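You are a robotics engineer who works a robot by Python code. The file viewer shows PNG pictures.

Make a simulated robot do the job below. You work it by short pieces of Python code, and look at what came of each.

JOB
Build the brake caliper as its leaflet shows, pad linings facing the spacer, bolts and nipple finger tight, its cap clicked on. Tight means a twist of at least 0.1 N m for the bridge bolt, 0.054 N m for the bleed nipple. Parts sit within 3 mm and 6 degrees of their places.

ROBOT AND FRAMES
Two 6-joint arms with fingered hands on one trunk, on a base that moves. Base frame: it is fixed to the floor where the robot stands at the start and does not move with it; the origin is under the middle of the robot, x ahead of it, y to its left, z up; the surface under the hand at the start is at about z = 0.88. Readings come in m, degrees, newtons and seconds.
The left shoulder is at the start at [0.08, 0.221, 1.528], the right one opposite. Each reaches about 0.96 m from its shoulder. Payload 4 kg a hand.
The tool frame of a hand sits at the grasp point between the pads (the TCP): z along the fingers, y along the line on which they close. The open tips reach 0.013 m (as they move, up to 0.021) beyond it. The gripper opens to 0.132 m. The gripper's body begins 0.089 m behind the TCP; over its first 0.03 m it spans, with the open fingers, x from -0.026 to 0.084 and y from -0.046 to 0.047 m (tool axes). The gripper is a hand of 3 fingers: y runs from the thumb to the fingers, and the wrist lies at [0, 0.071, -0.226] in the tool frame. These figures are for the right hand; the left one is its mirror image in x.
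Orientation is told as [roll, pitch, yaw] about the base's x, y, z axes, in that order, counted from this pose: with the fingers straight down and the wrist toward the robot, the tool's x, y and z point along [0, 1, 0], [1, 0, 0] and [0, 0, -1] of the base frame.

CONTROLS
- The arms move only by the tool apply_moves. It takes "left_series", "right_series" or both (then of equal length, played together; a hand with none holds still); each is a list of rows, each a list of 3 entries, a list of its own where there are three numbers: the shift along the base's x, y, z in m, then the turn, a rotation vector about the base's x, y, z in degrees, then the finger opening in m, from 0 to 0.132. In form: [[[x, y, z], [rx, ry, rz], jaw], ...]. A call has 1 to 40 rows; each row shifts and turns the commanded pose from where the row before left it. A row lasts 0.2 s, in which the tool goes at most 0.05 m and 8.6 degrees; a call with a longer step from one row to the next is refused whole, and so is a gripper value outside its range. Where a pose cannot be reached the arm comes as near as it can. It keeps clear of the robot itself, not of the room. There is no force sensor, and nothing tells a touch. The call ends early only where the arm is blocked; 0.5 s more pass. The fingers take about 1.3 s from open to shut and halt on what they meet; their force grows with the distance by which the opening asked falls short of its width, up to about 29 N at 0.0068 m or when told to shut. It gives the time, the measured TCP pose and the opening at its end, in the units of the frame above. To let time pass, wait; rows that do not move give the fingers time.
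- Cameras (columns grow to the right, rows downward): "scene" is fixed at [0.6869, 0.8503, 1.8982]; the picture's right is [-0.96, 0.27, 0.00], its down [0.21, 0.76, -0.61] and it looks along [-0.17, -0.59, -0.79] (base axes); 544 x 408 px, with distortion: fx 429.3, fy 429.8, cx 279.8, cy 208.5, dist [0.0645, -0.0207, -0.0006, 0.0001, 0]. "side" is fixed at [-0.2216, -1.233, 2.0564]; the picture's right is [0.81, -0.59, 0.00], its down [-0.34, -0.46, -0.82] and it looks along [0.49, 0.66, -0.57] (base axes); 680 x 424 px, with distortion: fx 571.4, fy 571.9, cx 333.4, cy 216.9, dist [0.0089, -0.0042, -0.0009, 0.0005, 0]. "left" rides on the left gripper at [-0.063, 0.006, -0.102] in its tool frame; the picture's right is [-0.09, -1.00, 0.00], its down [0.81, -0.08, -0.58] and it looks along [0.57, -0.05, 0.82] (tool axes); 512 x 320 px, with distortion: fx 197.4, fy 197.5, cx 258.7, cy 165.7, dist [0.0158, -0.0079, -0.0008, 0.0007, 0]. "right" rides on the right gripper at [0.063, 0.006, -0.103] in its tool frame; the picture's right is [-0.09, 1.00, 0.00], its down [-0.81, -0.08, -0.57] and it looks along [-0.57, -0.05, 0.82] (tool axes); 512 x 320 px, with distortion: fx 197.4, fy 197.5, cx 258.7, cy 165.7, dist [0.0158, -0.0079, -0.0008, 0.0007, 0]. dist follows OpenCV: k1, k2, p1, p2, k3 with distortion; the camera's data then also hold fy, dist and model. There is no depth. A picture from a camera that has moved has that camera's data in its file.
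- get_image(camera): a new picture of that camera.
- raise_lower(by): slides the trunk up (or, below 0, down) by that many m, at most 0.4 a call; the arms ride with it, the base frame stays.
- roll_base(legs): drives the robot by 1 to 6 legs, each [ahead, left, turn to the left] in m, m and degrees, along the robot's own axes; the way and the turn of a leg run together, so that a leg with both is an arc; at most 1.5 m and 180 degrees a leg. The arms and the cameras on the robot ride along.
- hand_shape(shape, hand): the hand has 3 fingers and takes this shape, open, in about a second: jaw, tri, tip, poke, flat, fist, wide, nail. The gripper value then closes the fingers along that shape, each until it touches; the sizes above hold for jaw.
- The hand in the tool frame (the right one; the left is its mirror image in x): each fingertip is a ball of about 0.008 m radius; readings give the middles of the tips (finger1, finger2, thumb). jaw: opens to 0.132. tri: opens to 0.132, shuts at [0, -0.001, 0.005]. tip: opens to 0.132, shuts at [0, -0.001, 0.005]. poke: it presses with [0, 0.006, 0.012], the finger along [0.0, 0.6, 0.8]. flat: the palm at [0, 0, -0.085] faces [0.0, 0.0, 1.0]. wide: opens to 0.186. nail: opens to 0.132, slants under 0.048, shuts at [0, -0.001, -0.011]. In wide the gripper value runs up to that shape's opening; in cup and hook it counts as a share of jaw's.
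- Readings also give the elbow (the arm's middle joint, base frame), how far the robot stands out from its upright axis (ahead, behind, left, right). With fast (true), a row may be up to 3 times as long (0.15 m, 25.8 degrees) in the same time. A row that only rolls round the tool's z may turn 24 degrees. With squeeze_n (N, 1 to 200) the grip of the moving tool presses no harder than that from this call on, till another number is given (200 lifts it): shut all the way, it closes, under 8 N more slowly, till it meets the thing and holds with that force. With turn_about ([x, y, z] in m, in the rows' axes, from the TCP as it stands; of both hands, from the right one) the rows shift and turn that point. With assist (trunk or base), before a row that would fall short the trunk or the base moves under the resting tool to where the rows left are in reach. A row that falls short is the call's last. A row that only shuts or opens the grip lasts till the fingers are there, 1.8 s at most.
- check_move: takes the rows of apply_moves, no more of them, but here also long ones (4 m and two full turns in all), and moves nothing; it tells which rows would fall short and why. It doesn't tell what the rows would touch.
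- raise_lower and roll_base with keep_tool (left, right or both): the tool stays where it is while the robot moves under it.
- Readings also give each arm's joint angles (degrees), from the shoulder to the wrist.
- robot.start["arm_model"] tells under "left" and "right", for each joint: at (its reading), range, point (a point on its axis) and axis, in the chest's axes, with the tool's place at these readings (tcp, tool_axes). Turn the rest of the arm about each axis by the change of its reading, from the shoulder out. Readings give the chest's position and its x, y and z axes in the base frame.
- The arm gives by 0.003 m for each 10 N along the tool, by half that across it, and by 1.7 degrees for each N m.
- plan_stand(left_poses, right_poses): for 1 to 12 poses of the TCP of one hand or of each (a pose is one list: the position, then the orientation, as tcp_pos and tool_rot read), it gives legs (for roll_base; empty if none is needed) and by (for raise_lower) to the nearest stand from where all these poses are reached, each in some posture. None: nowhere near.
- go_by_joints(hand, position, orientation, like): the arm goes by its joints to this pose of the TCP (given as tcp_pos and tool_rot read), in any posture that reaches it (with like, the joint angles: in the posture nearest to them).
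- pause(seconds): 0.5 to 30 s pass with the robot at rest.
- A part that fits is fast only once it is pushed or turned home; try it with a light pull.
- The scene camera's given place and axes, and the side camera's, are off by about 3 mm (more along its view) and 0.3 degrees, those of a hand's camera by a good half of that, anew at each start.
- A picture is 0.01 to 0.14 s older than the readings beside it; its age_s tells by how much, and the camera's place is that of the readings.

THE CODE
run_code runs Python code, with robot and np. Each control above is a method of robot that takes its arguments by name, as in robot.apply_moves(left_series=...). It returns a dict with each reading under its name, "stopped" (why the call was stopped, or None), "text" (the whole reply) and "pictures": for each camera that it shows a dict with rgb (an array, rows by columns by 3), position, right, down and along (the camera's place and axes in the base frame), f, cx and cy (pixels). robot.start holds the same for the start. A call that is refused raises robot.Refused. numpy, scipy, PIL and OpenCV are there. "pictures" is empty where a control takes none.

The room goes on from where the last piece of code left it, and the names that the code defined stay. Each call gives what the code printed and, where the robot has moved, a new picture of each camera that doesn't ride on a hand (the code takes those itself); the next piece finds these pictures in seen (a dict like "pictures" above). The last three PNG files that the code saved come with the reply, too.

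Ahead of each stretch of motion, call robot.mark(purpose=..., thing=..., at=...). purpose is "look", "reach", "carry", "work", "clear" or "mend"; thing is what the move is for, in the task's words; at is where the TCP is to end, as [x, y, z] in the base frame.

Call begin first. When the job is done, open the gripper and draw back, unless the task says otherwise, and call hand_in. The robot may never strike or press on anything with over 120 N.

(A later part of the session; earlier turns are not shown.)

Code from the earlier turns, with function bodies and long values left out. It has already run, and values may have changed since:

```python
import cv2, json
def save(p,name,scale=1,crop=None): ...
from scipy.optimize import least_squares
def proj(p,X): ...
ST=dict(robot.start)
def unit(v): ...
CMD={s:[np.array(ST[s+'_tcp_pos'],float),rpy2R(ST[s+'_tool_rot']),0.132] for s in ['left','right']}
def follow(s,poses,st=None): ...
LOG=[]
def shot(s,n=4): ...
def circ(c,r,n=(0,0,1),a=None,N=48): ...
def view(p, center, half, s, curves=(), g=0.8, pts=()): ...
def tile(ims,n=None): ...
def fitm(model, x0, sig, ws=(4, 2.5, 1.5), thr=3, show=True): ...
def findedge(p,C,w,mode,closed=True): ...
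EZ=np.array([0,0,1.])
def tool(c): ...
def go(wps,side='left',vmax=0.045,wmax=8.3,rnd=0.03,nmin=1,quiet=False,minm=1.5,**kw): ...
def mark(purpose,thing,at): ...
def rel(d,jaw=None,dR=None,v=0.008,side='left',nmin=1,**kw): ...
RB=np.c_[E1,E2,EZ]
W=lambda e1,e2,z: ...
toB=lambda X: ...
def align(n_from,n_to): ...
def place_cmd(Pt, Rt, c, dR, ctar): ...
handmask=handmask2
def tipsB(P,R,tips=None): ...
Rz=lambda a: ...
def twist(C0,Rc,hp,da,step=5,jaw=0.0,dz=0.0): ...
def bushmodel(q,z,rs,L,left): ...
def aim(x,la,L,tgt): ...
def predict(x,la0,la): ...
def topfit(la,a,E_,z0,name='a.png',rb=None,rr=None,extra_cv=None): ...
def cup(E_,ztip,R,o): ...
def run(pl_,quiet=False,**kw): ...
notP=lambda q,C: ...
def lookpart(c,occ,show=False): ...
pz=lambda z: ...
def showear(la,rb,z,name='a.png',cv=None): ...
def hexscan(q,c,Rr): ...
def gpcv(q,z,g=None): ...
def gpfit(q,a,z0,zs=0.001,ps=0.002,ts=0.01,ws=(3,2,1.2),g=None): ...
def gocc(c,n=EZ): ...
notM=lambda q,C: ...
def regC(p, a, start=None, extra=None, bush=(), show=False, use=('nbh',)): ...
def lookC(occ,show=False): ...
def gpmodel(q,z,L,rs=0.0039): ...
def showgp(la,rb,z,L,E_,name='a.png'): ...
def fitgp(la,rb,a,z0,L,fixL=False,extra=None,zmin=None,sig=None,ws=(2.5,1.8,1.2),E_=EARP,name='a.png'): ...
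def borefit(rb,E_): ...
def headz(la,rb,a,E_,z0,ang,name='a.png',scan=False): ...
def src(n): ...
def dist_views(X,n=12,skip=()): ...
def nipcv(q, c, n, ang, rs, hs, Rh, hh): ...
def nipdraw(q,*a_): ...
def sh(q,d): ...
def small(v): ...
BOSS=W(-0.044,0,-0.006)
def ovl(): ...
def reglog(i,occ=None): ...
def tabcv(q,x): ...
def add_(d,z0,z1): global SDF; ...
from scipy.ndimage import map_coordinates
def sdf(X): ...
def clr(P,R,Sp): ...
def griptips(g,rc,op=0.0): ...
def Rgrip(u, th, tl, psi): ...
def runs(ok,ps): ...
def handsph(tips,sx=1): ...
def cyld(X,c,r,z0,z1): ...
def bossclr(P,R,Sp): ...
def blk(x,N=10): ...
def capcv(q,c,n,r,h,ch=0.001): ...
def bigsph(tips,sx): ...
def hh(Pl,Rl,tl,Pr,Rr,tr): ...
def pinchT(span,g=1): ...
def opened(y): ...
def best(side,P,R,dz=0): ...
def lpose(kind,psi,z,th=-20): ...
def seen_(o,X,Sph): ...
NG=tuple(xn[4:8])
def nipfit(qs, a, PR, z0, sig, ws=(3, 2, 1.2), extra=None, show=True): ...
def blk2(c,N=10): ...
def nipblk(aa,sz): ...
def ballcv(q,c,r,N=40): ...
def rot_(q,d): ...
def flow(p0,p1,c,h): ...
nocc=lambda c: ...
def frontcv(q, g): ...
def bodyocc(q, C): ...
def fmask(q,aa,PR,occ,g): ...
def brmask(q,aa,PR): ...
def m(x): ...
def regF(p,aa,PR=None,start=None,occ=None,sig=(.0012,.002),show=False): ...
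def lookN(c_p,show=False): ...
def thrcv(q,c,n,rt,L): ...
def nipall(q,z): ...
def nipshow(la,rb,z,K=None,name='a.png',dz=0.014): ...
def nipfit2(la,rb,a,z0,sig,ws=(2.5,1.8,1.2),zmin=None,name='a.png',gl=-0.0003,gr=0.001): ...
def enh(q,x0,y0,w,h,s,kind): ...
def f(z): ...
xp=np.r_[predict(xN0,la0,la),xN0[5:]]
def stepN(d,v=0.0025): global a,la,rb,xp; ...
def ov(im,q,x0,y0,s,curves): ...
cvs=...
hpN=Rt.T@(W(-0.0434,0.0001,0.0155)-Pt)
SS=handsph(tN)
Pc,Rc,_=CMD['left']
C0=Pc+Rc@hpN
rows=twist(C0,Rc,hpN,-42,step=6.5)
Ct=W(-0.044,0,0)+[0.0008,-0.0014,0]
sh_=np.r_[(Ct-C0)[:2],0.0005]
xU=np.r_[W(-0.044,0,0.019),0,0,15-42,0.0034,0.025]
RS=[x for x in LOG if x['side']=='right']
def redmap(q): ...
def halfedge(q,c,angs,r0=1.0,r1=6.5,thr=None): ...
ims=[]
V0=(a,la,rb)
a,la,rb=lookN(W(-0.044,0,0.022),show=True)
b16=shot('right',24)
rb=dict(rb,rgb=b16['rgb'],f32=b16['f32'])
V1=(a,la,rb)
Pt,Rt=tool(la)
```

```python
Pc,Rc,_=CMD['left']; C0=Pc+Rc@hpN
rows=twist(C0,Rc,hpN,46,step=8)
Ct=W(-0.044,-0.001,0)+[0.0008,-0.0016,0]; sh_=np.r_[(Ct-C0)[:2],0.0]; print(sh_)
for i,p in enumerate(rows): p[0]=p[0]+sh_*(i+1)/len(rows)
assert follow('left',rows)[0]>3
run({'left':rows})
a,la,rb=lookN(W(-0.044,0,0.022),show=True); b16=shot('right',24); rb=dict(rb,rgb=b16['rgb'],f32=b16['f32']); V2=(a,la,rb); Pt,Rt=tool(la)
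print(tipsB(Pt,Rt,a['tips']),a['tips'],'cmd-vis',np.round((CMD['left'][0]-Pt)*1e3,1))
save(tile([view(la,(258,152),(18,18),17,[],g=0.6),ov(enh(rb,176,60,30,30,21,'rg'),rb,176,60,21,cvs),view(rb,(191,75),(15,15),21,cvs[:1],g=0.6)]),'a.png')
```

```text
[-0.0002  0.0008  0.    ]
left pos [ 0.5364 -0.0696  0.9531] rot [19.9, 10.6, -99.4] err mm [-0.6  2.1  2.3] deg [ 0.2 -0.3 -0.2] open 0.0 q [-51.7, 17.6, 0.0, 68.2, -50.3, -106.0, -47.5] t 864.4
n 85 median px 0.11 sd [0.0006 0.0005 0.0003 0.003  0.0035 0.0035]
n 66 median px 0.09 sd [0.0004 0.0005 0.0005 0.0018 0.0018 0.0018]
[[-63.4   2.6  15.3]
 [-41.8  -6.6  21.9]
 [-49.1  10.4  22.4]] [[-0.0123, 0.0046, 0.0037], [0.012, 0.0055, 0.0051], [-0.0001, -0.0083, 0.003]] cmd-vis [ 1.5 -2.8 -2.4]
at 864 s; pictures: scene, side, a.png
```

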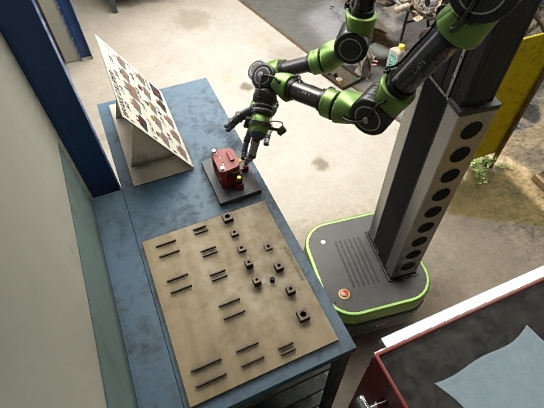

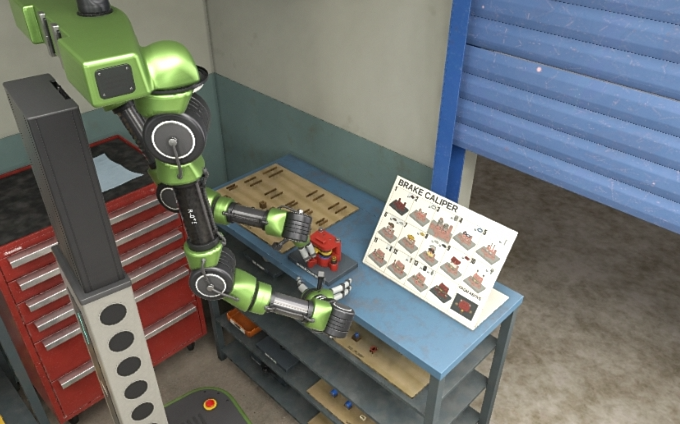

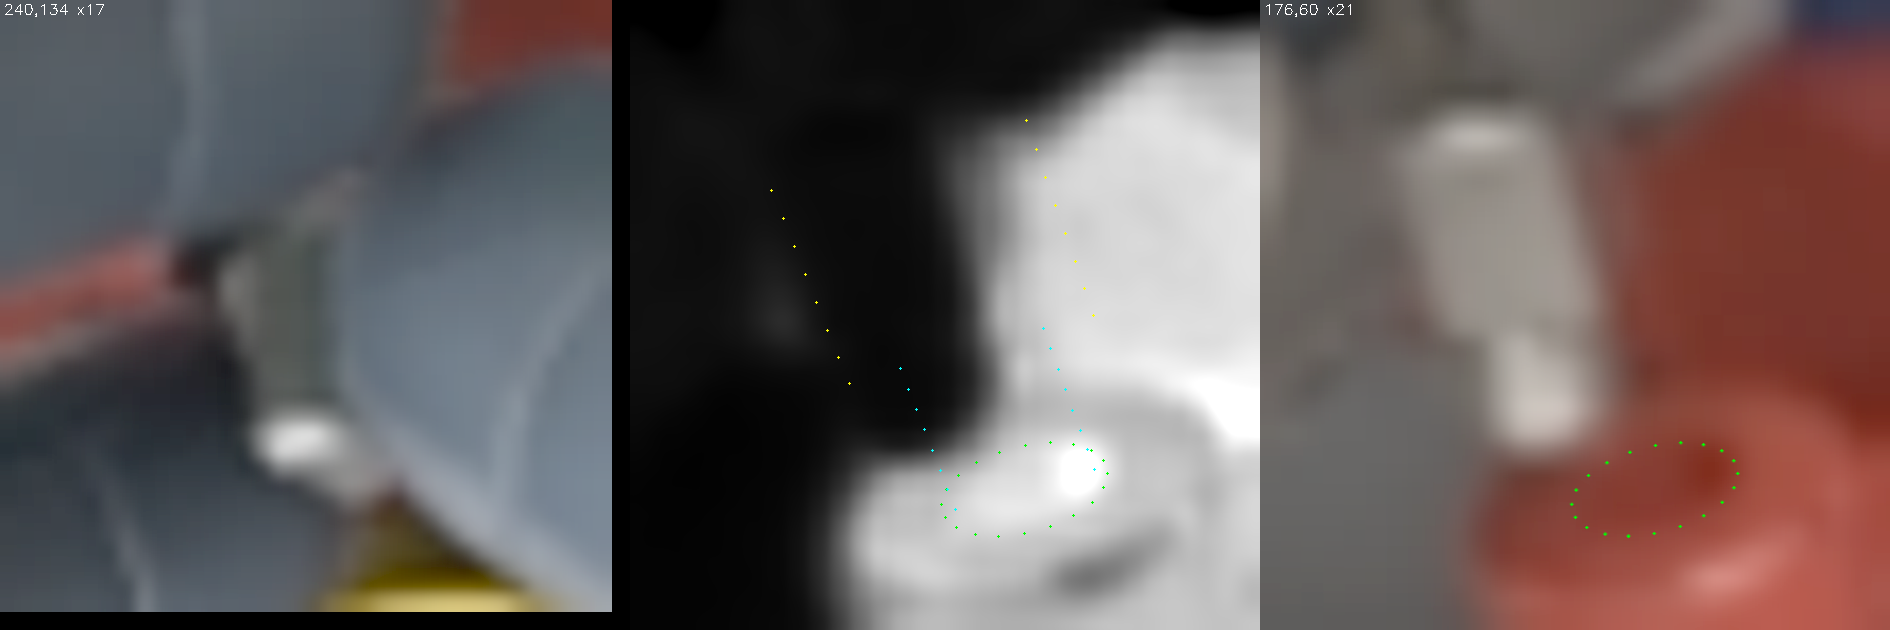

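```python
def endsil(q,e,n,rt=0.0034,ch=0.0007):
    # outline of the thread's lower end in the picture
    pts=np.vstack([circ(e,rt-ch,n,N=40),circ(e+n*ch,rt,n,N=40),circ(e+n*0.007,rt,n,N=40)])
    return cv2.convexHull(proj(q,pts).astype(np.float32))
def sd_(poly,U): return np.array([cv2.pointPolygonTest(poly,(float(u),float(v)),True) for u,v in U])
def rgedge(q,c,angs):
    V=redmap(q); out=[]
    for an in angs:
        d=np.array([np.cos(np.radians(an)),np.sin(np.radians(an))]); t=np.arange(0.5,6.5,0.05); P_=np.array(c)+np.outer(t,d); v=map_coordinates(V,[P_[:,1],P_[:,0]],order=3)
        # half-way between the grey of the steel and the red behind it, in the green channel's terms
        i=np.argmax(v>0.2)
        if v[i]>0.2: out.append(P_[i])
    return np.array(out)
VV=[V0,V1,V2]; cs=[(192,80.5),(191.5,78.3),(189.5,78.6)]
ED=[rgedge(V[2],c,range(-30,106,15)) for V,c in zip(VV,cs)]
TP=[tool(V[1]) for V in VV]
uT=np.array([240+330/17-.5,134+455/17-.5])
def f(z,use0=True):
    e=z[:3]*1e-3; n=unit([z[3],z[4],1]); r=[]
    for k in (1,2,0):
        P,R=TP[k]; R2_=TP[2][1]; dR=R@R2_.T; dk=z[6+3*k:9+3*k]*1e-3
        ek=P+dk+dR@(e-TP[2][0]); nk=dR@n
        r+=list(sd_(endsil(VV[k][2],ek,nk),ED[k])/0.5)
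        if k==0: r.append((ek[2]-BOSS[2])/0.0003)
    top=e+n*z[5]*1e-3; r+=list((proj(V2[1],top[None])[0]-uT)/0.7); r.append((z[5]-25.5)/1.0)
    mid=np.mean([TP[2][0]+TP[2][1]@np.array(t) for t in V2[0]['tips'][1:]],0); pm=e+n*((mid-e)@n); r+=list((pm-mid)[:2]/0.001)
    return np.r_[r,z[6:9]/0.8,z[9:12]/0.4,z[12:15]/0.4]
s=least_squares(f,np.r_[W(-0.046,0.002,-0.002)*1e3,0,0,25.5,np.zeros(9)],diff_step=None,x_scale=[1,1,1,.04,.04,1]+[1]*9,jac='3-point',method='trf') if False else None
def numjac(f,z,h):
    J=[]
    for i in range(len(z)):
        d=np.zeros(len(z)); d[i]=h[i]; J.append((f(z+d)-f(z-d))/(2*h[i]))
    return np.array(J).T
h=np.array([.1,.1,.1,.005,.005,.1]+[.1]*9)
s=least_squares(f,np.r_[W(-0.046,0.002,-0.002)*1e3,0,0,25.5,np.zeros(9)],jac=lambda z:numjac(f,z,h),x_scale=h*10); z=s.x; n=unit([z[3],z[4],1])
print('end',np.round(toB(z[:3]*1e-3)*1e3,1),'top',np.round(toB((z[:3]+n*z[5])*1e-3)*1e3,1),'tilt',np.round(np.degrees(RB.T@n)[:2],1),'L',round(z[5],1),np.round(z[6:],1),'sd',np.round(np.sqrt(np.diag(np.linalg.inv(s.jac.T@s.jac)))[:6],2)); print(np.round(s.fun,1))
xN=np.r_[(z[:3]+n*z[5])*1e-3,z[3],z[4],19,0.0034,z[5]*1e-3]; nipshow(la,rb,xN)
```

```text
end [-46.1   3.1  -2.1] top [-45.8   0.7  23.5] tilt [ 0.8 -5.3] L 25.7 [-0.7  0.7  0.3  0.2 -0.1  0.1  0.  -0.1 -0.2] sd [0.37 0.71 0.39 0.04 0.03 0.7 ]
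[-1.1 -0.5  0.4  0.4  0.3  0.1  0.  -0.2 -0.3 -0.3 -0.8 -0.4  0.3  0.3  0.2  0.2 -0.1 -0.2 -0.4 -0.6 -0.4  0.2  0.7  0.4  0.1 -0.1 -0.2 -0.1  0.   0.1  0.2  0.4 -0.2  0.2 -0.1 -1.1 -0.8  0.9  0.4
  0.5 -0.1  0.2  0.1 -0.3 -0.5]
at 864 s; pictures: a.png
```

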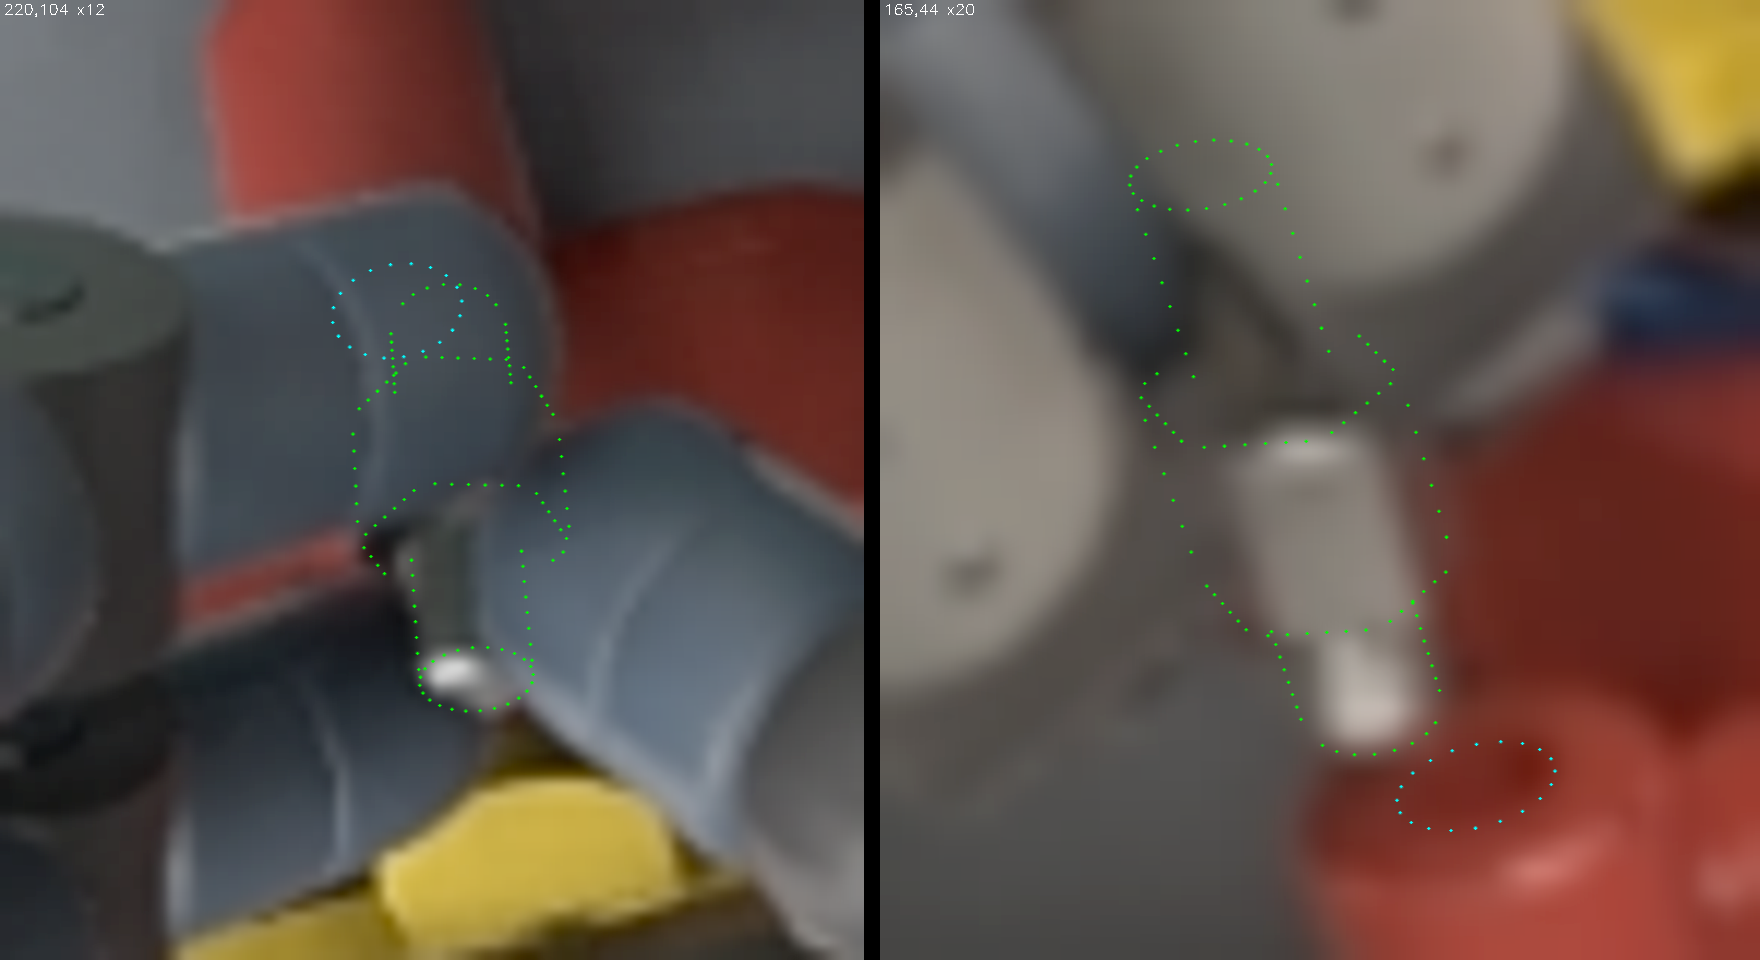

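```python
e0=W(-0.0463,0.0027,-0.0019); n=unit(RB@np.array([0.012,-0.075,1])); xN0=np.r_[e0+n*0.0256,n[:2]/n[2],19,0.0034,0.0256]; la0=la; Pt,Rt=tool(la)
Pc,Rc=place_cmd(Pt,Rt,e0,align(n,EZ),W(-0.044,0,-0.0048)); print(np.round((Pc-CMD['left'][0])*1e3,1),best('left',Pc,Rc),clr(Pc+[-0.001,0.002,0.001],Rc,SS))
go([(Pc,Rc,0.0,0.003)])
def endlook():
    global a,la,rb,xp
    a,la,rb=lookN(W(-0.044,0,0.02)); b16=shot('right',24); rb=dict(rb,rgb=b16['rgb'],f32=b16['f32'])
    xp=np.r_[predict(xN0,la0,la),xN0[5:]]; n=unit([xp[3],xp[4],1]); e=xp[:3]-n*xp[7]
    print('pred top',np.round(toB(xp[:3])*1e3,1),'end',np.round(toB(e)*1e3,1),tipsB(*tool(la),a['tips']).tolist(),a['tips'],'cmd-vis',np.round((CMD['left'][0]-tool(la)[0])*1e3,1))
    ed=rgedge(rb,proj(rb,(e+n*0.002)[None])[0],range(-30,151,15)); vv=unit((e-rb['position'])*[1,1,0]); lat=np.cross(vv,EZ)
    g=lambda z:sd_(endsil(rb,e+lat*z[0]*1e-3+EZ*z[1]*1e-3,n),ed[:10]); s=least_squares(g,[0,0],jac=lambda z:numjac(g,z,[.1,.1])); print('seen: right %.2f up %.2f mm of the prediction; lateral from the hole %.2f'%(*s.x,(e-BOSS)@lat*1e3+s.x[0]))
    im=ov(enh(rb,176,60,30,30,21,'rg'),rb,176,60,21,cvs[:2])
    for u in ed: cv2.circle(im,tuple(int(round(t)) for t in (u-[176,60]+.5)*21-.5),2,(255,0,0),-1)
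    save(tile([view(la,(258,152),(18,18),17,[np.vstack([C[k] for C,_,k in nipall(la,xp)])],g=0.6),im,view(rb,(191,75),(15,15),21,cvs[:1],g=0.6)]),'a.png')
endlook()
```

```text
[ 2.1 -0.5 -3. ] (12, [-51, 16, 0, 70, -48, -103, -46]) (np.float64(0.001938249622285366), np.int64(20))
left pos [ 0.5381 -0.0694  0.9509] rot [21.8, 6.5, -98.9] err mm [-0.9  2.8  3.1] deg [-0.  -0.2  0. ] open 0.0 q [-50.9, 15.5, 0.0, 71.3, -48.2, -103.5, -45.9] t 865.2
pred top [-44.2   0.2  20.7] end [-44.2   0.1  -4.9] [[-61.5, 1.3, 12.1], [-40.0, -7.3, 19.6], [-47.3, 9.7, 18.7]] [[-0.0123, 0.0046, 0.0037], [0.012, 0.0055, 0.0051], [-0.0001, -0.0083, 0.003]] cmd-vis [ 1.7 -2.9 -2.4]
seen: right 0.22 up -0.31 mm of the prediction; lateral from the hole -0.05
at 865 s; pictures: scene, side, a.png
```

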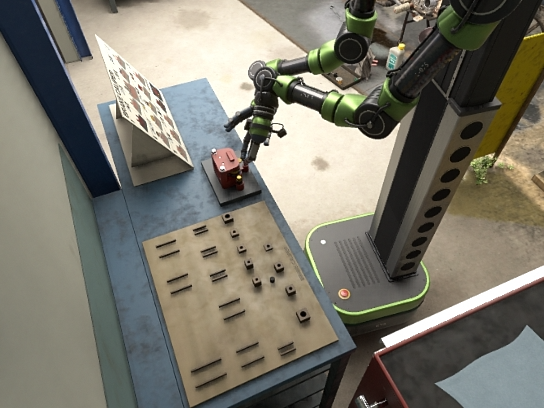

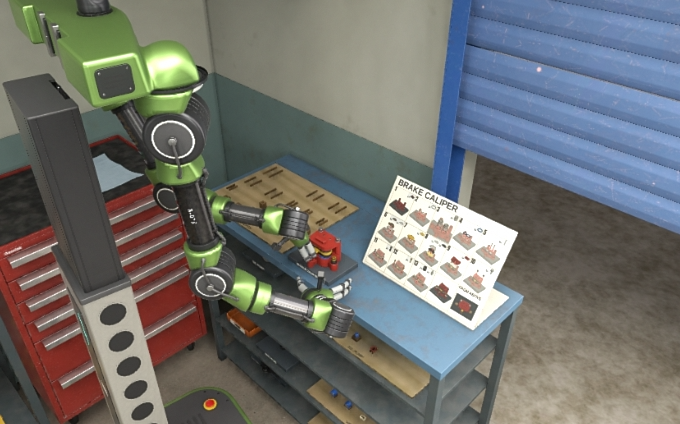

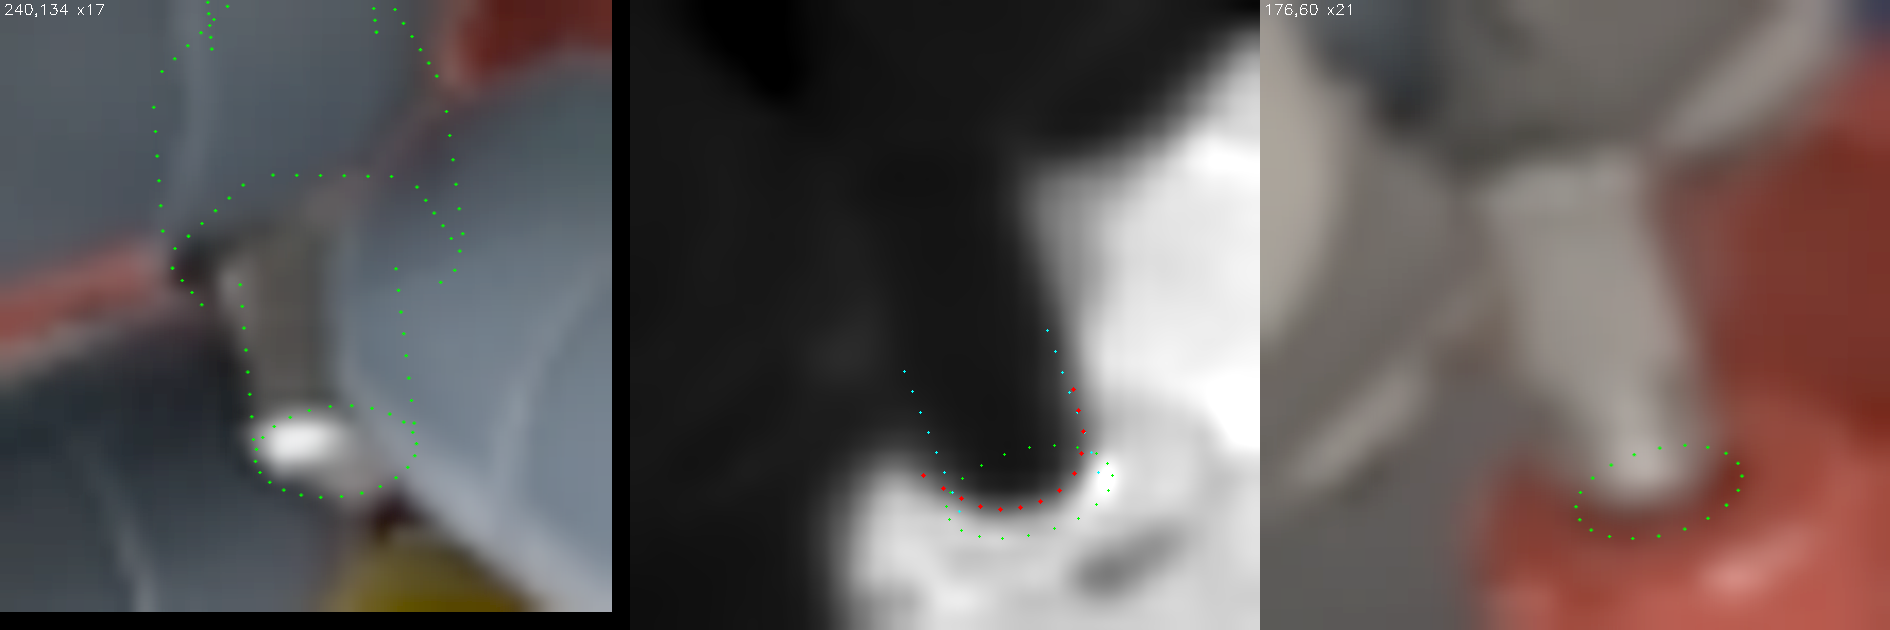

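```python
mark('carry','bleed nipple',CMD['left'][0]-[0,0,0.004])
rel([0.0002,0,-0.0035],v=0.002)
endlook()
```

```text
left pos [ 0.5393 -0.0701  0.9474] rot [21.8, 6.4, -99.0] err mm [0.1 2.1 3.1] deg [-0.1 -0.2 -0.1] open 0.0 q [-50.9, 15.5, 0.0, 70.7, -48.2, -103.1, -45.4] t 865.9
pred top [-44.1   0.4  17.7] end [-44.    0.3  -7.9] [[-61.4, 1.5, 9.0], [-39.9, -7.1, 16.6], [-47.1, 9.9, 15.6]] [[-0.0123, 0.0046, 0.0037], [0.012, 0.0055, 0.0051], [-0.0001, -0.0083, 0.003]] cmd-vis [ 1.8 -3.2 -2.8]
seen: right 0.31 up 0.43 mm of the prediction; lateral from the hole 0.10
at 866 s; pictures: scene, side, a.png
```

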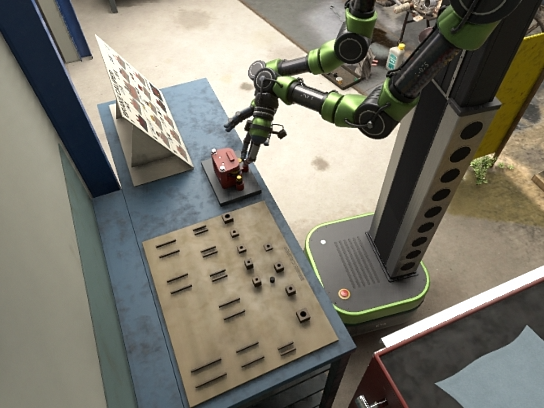

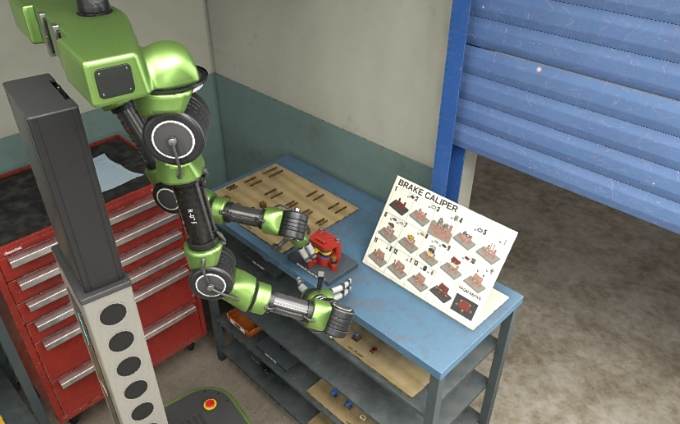

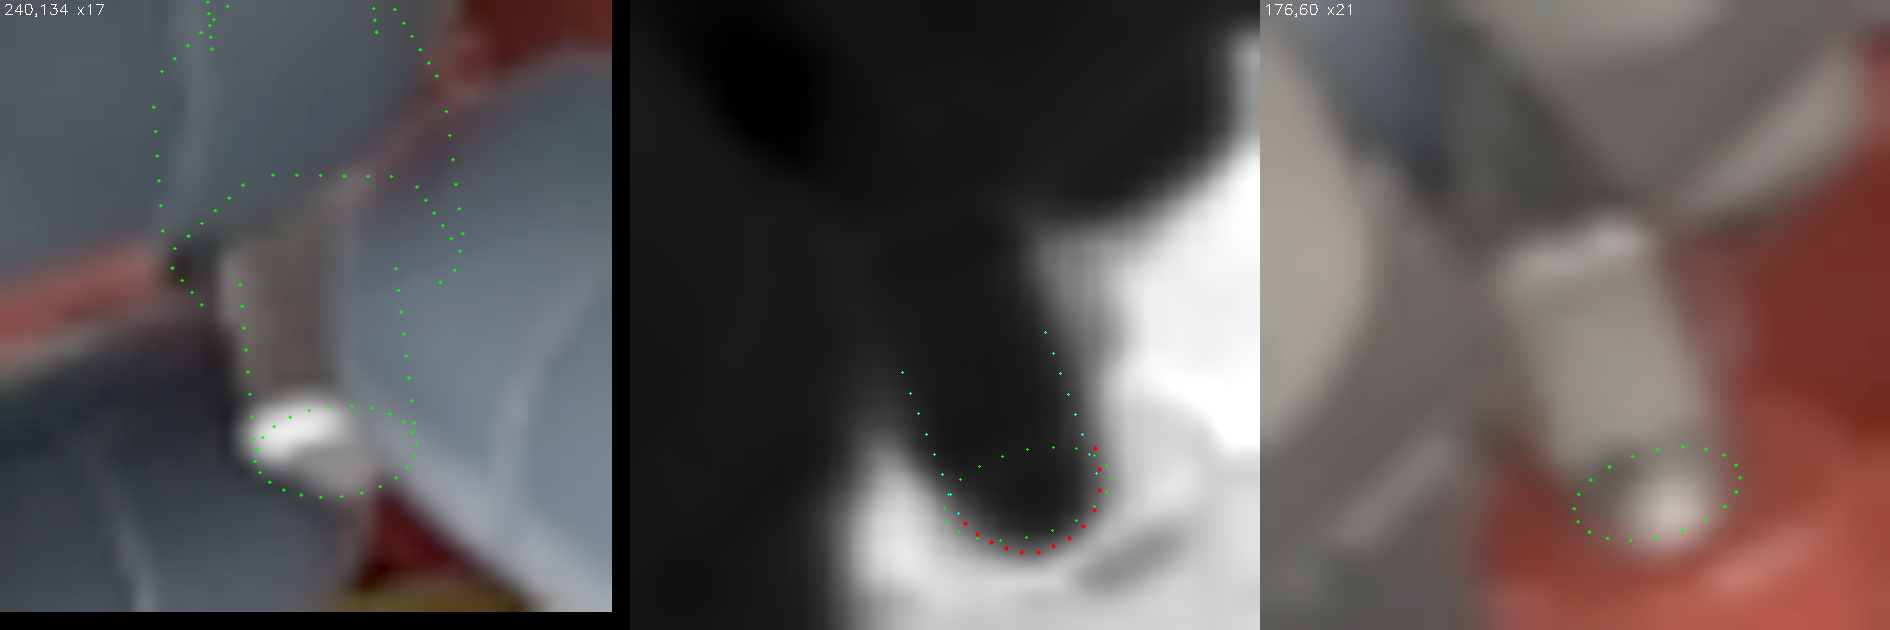

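```python
rel([0.0,0,-0.003],v=0.002)
endlook()
```

```text
left pos [ 0.54   -0.0699  0.9443] rot [21.9, 6.4, -98.9] err mm [0.8 2.3 3. ] deg [-0.1 -0.3  0. ] open 0.0006 q [-50.8, 15.8, 0.0, 70.1, -48.1, -102.8, -45.0] t 866.8
pred top [-43.8  -0.2  16.4] end [-43.7  -0.3  -9.2] [[-60.4, 2.0, 7.9], [-39.7, -7.1, 15.5], [-46.9, 9.3, 14.4]] [[-0.012, 0.0033, 0.0038], [0.0118, 0.0049, 0.0049], [-0.0001, -0.0083, 0.003]] cmd-vis [ 1.4 -2.6 -4.5]
seen: right -0.39 up 1.84 mm of the prediction; lateral from the hole 0.03
at 867 s; pictures: scene, side, a.png
```

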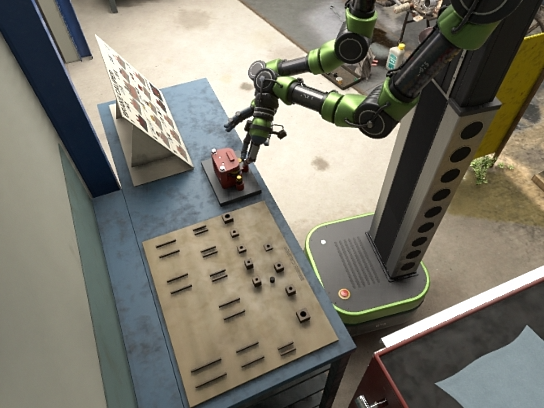

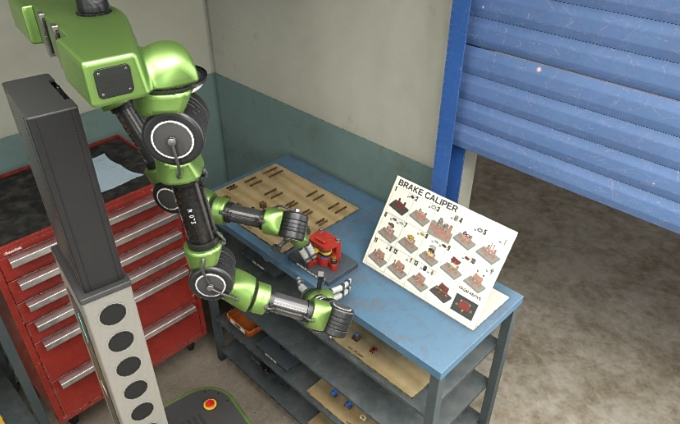

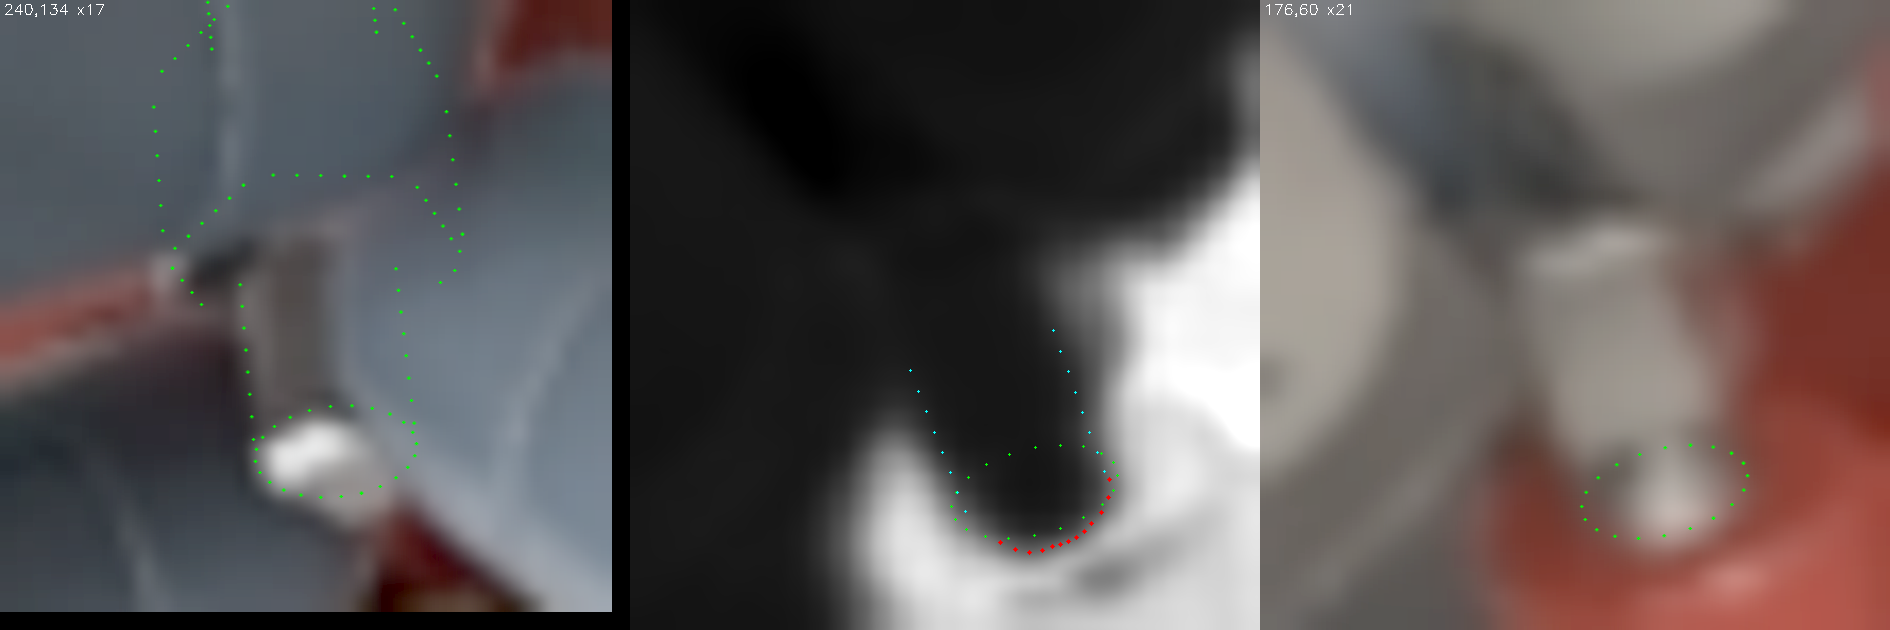

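```python
Pt,Rt=tool(la); hpN=Rt.T@(W(-0.044,0.0,0.015)-Pt); SS=handsph(a['tips'])
for da in (0,-20,-35,-40,-45,-50):
    R=Rz(da)@Rt; P=W(-0.044,0,0.015)-R@hpN; d,i=clr(P,R,SS); print(da,'clr %.1f'%(d*1e3),i,'boss %.1f'%(bossclr(P,R,SS).min()*1e3))
da=max([x for x in range(30,52) if clr(W(-0.044,0,0.015)-Rz(-x)@Rt@hpN,Rz(-x)@Rt,SS)[0]>0.0022]); print(da)
mark('work','bleed nipple',CMD['left'][0])
Pc,Rc,_=CMD['left']; C0=Pc+Rc@hpN
rows=twist(C0,Rc,hpN,-da,step=6.5)
assert follow('left',rows)[0]>3
run({'left':rows}); TURN=da
xN0[5]=19; endlook()
```

```text
0 clr 1.1 20 boss 5.8
-20 clr 3.9 20 boss 5.8
-35 clr 4.1 41 boss 5.8
-40 clr 3.1 49 boss 5.8
-45 clr 0.4 49 boss 5.8
-50 clr -2.1 49 boss 5.8
41
left pos [ 0.5422 -0.0667  0.9461] rot [22.3, 6.5, -139.3] err mm [1.1 1.3 4.8] deg [-0.5 -0.4  0.6] open 0.0 q [-45.9, 2.2, 0.0, 87.6, -48.0, -70.3, -77.5] t 868.9
pred top [-43.5  -0.3  16.5] end [-43.4  -0.5  -9.1] [[-54.8, 12.2, 8.3], [-44.8, -8.2, 15.6], [-39.9, 8.1, 14.9]] [[-0.0119, 0.0033, 0.0034], [0.0118, 0.0049, 0.0049], [0.0007, -0.0078, 0.0028]] cmd-vis [ 1.  -2.6 -4.6]
seen: right -0.88 up 1.75 mm of the prediction; lateral from the hole -0.11
at 869 s; pictures: scene, side, a.png
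```

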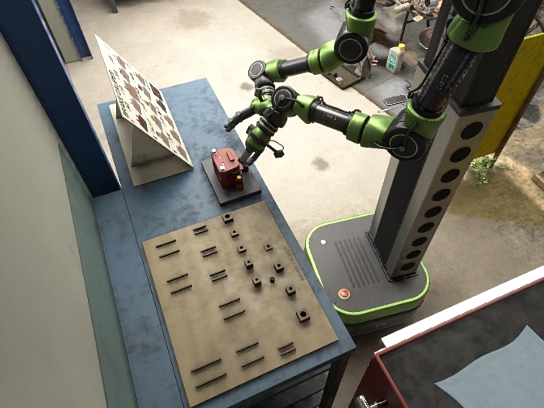

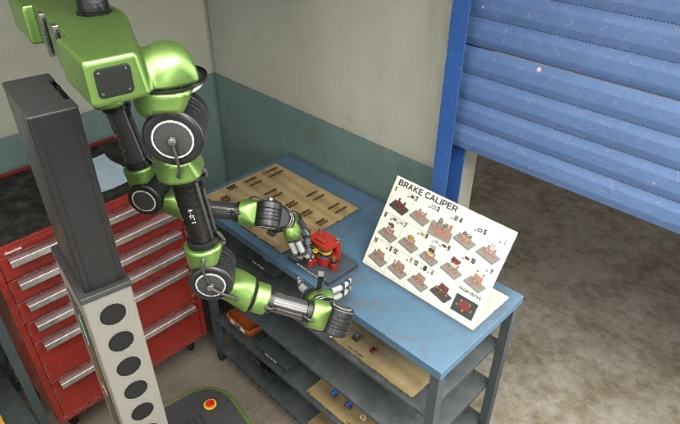

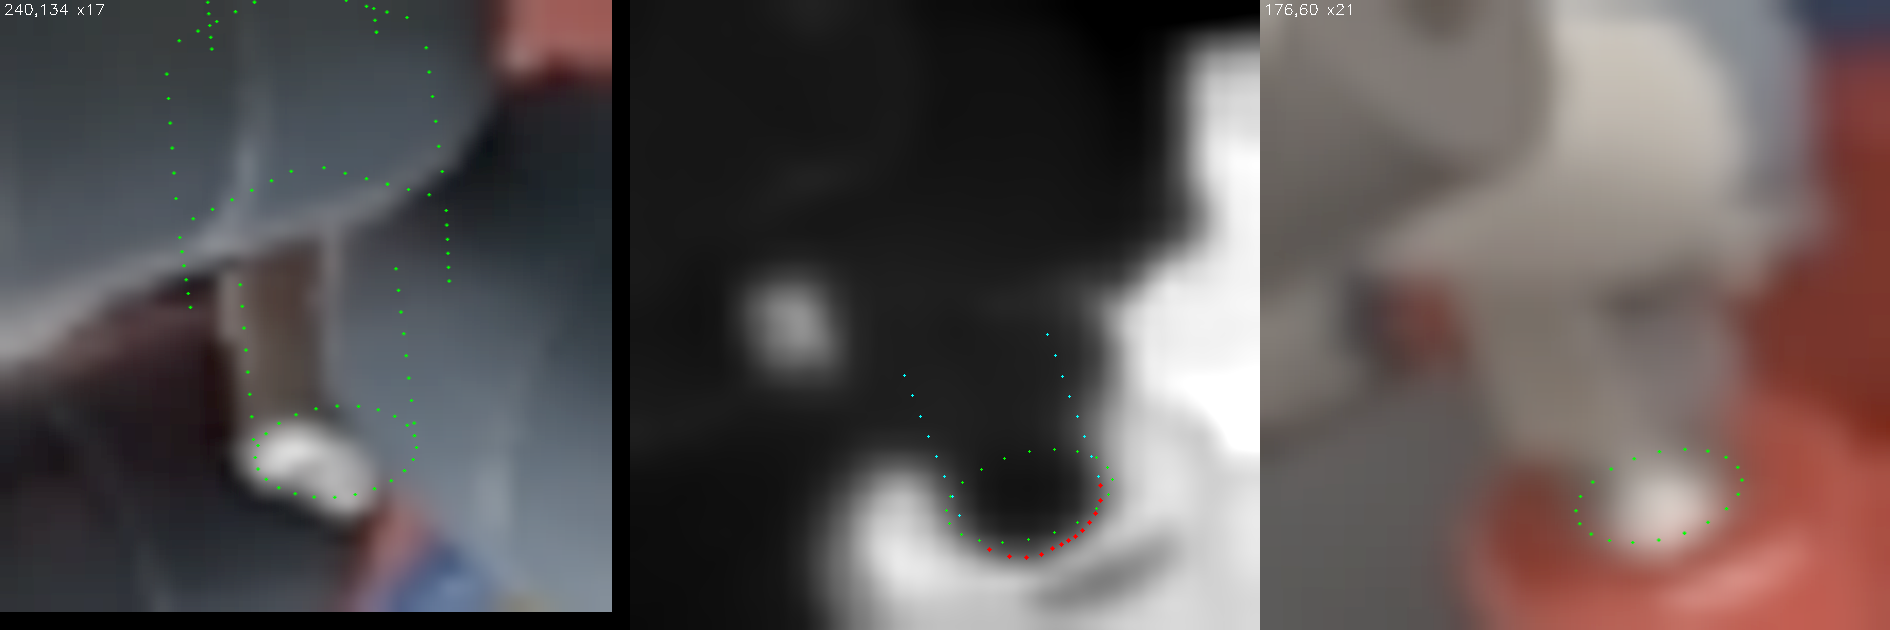

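```python
Pt,Rt=tool(la)
for y in (0.0113,0.0125,0.0155): print(y,[round(clr(W(-0.044,0,0.015)-Rz(x)@Rt@hpN,Rz(x)@Rt,handsph(opened(y)))[0]*1e3,1) for x in (0,5,10,20,30,40,50)])
Pc,Rc,_=CMD['left']
run({'left':[[Pc+[0,0,0.0022],Rc,0.0],[Pc+[0,0,0.0022],Rc,0.0],[Pc+[0,0,0.0022],Rc,0.006]]},quiet=True)
def standlook(z0,ang=None,name='a.png',sig=None,scan=True,show=True):
    global a,la,rb
    a,la,rb=lookN(W(-0.044,0,z0)); c=W(-0.044,0,z0); PR=tool(la)
    def cvq(q,z): return [(C,cl,k) for C,cl,k in nipcv(q,z[:3],[z[3],z[4],1],z[5],*NG)]
    def msk(q,z): return [k&handmask(q,C,a,grow=0.0 if q is la else 0.001,PR=PR) for C,cl,k in cvq(q,z)]
    if scan:
        sc=[]
        for an in range(0,60,3):
            z=np.r_[c,0,0,an]; s_=0
            for (C,cl,_),k in zip(cvq(la,z)[3:],msk(la,z)[3:]):
                if k.any(): s_+=np.sum(np.minimum(findedge(la,C,1.0,'any',cl)[2],12)*k)
            sc.append(s_/max(1,sum(k.sum() for k in msk(la,z)[3:])))
        ang=3*int(np.argmax(sc))
    z0_=np.r_[c,0,0,ang]; K=[msk(q,z0_) for q in (la,rb)]
    m=lambda z:[(q,C,'any',cl,k) for q,ks in zip((la,),K) for (C,cl,_),k in zip(cvq(q,z),ks)]
    z,E=fitm(m,z0_,sig or [.0003,.0003,.002,.01,.01,8],ws=(3,2,1.2),thr=1.5,show=False)
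    if show:
        print('top',np.round(toB(z[:3])*1e3,1),'hex',round(z[5]%60,1),'tips',tipsB(*PR,a['tips']).tolist(),'cmd-vis',np.round((CMD['left'][0]-PR[0])*1e3,1),'t',ST['time'])
        save(tile([view(q,z[:3]-[0,0,0.011],h,s_,[np.vstack([C[k] for (C,_,_),k in zip(cvq(q,z),ks)])],g=0.7) for q,ks,h,s_ in zip((la,rb),K,((36,36),(24,22)),(13,21))]),name)
    return z
zs=standlook(0.0177)
```

```text
0.0113 [np.float64(1.9), np.float64(3.1), np.float64(4.1), np.float64(6.0), np.float64(7.6), np.float64(5.6), np.float64(3.4)]
0.0125 [np.float64(1.7), np.float64(2.8), np.float64(3.8), np.float64(6.0), np.float64(8.0), np.float64(6.5), np.float64(4.3)]
0.0155 [np.float64(1.0), np.float64(2.4), np.float64(3.7), np.float64(6.2), np.float64(8.5), np.float64(9.0), np.float64(6.5)]
top [-45.6   0.1  18.7] hex 50.6 tips [[-58.2, 10.4, 7.3], [-49.2, -10.0, 14.6], [-38.7, 10.9, 14.8]] cmd-vis [ 2.5 -2.6 -2.1] t 870.2
at 870 s; pictures: scene, side
```

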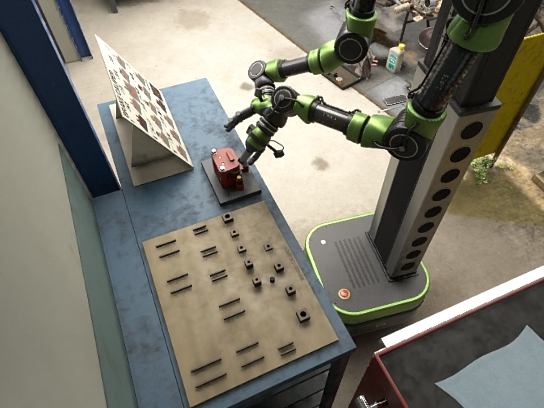

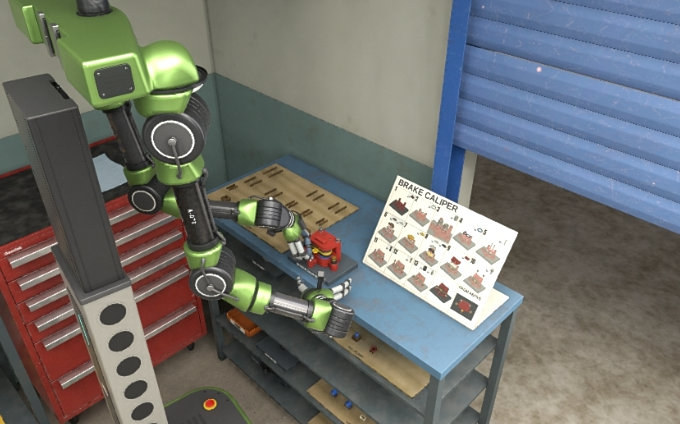

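```python
def standlook(z0,ang=None,name='a.png',sig=None,scan=True,show=True):
    global a,la,rb
    a,la,rb=lookN(W(-0.044,0,z0)); c=W(-0.044,0,z0); PR=tool(la)
    def cvq(q,z): return [(C,cl,k) for C,cl,k in nipcv(q,z[:3],[z[3],z[4],1],z[5],*NG)]
    def msk(q,z): return [k&handmask(q,C,a,grow=0.0 if q is la else 0.001,PR=PR) for C,cl,k in cvq(q,z)]
    if scan:
        sc=[]
        for an in range(0,60,3):
            z=np.r_[c,0,0,an]; s_=0; mk=msk(la,z)[3:]
            for (C,cl,_),k in zip(cvq(la,z)[3:],mk):
                if k.any(): s_+=np.sum(np.minimum(findedge(la,C,1.0,'any',cl)[2],12)*k)
            sc.append(s_/max(1,sum(k.sum() for k in mk)))
        ang=3*int(np.argmax(sc))
    z0_=np.r_[c,0,0,ang]; K=[msk(q,z0_) for q in (la,rb)]
    m=lambda z:[(q,C,'any',cl,k) for q,ks in zip((la,),K) for (C,cl,_),k in zip(cvq(q,z),ks)]
    z,E=fitm(m,z0_,sig or [.0003,.0003,.002,.01,.01,8],ws=(3,2,1.2),thr=1.5,show=False)
    if show:
        print('top',np.round(toB(z[:3])*1e3,1),'hex',round(z[5]%60,1),'tips',tipsB(*PR,a['tips']).tolist(),'cmd-vis',np.round((CMD['left'][0]-PR[0])*1e3,1),'t',ST['time'])
        save(tile([view(q,z[:3]-[0,0,0.011],h,s_,[np.vstack([C[k] for (C,_,_),k in zip(cvq(q,z),ks)]),circ(BOSS,0.004,N=12)],g=0.7) for q,ks,h,s_ in zip((la,rb),K,((36,36),(23,23)),(13,20))]),name)
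    return z
zs=standlook(0.0177)
```

```text
top [-45.5   0.1  18.6] hex 51.8 tips [[-58.2, 10.4, 7.3], [-49.2, -10.0, 14.6], [-38.7, 10.9, 14.8]] cmd-vis [ 2.5 -2.6 -2.1] t 870.2
at 870 s; pictures: a.png
```

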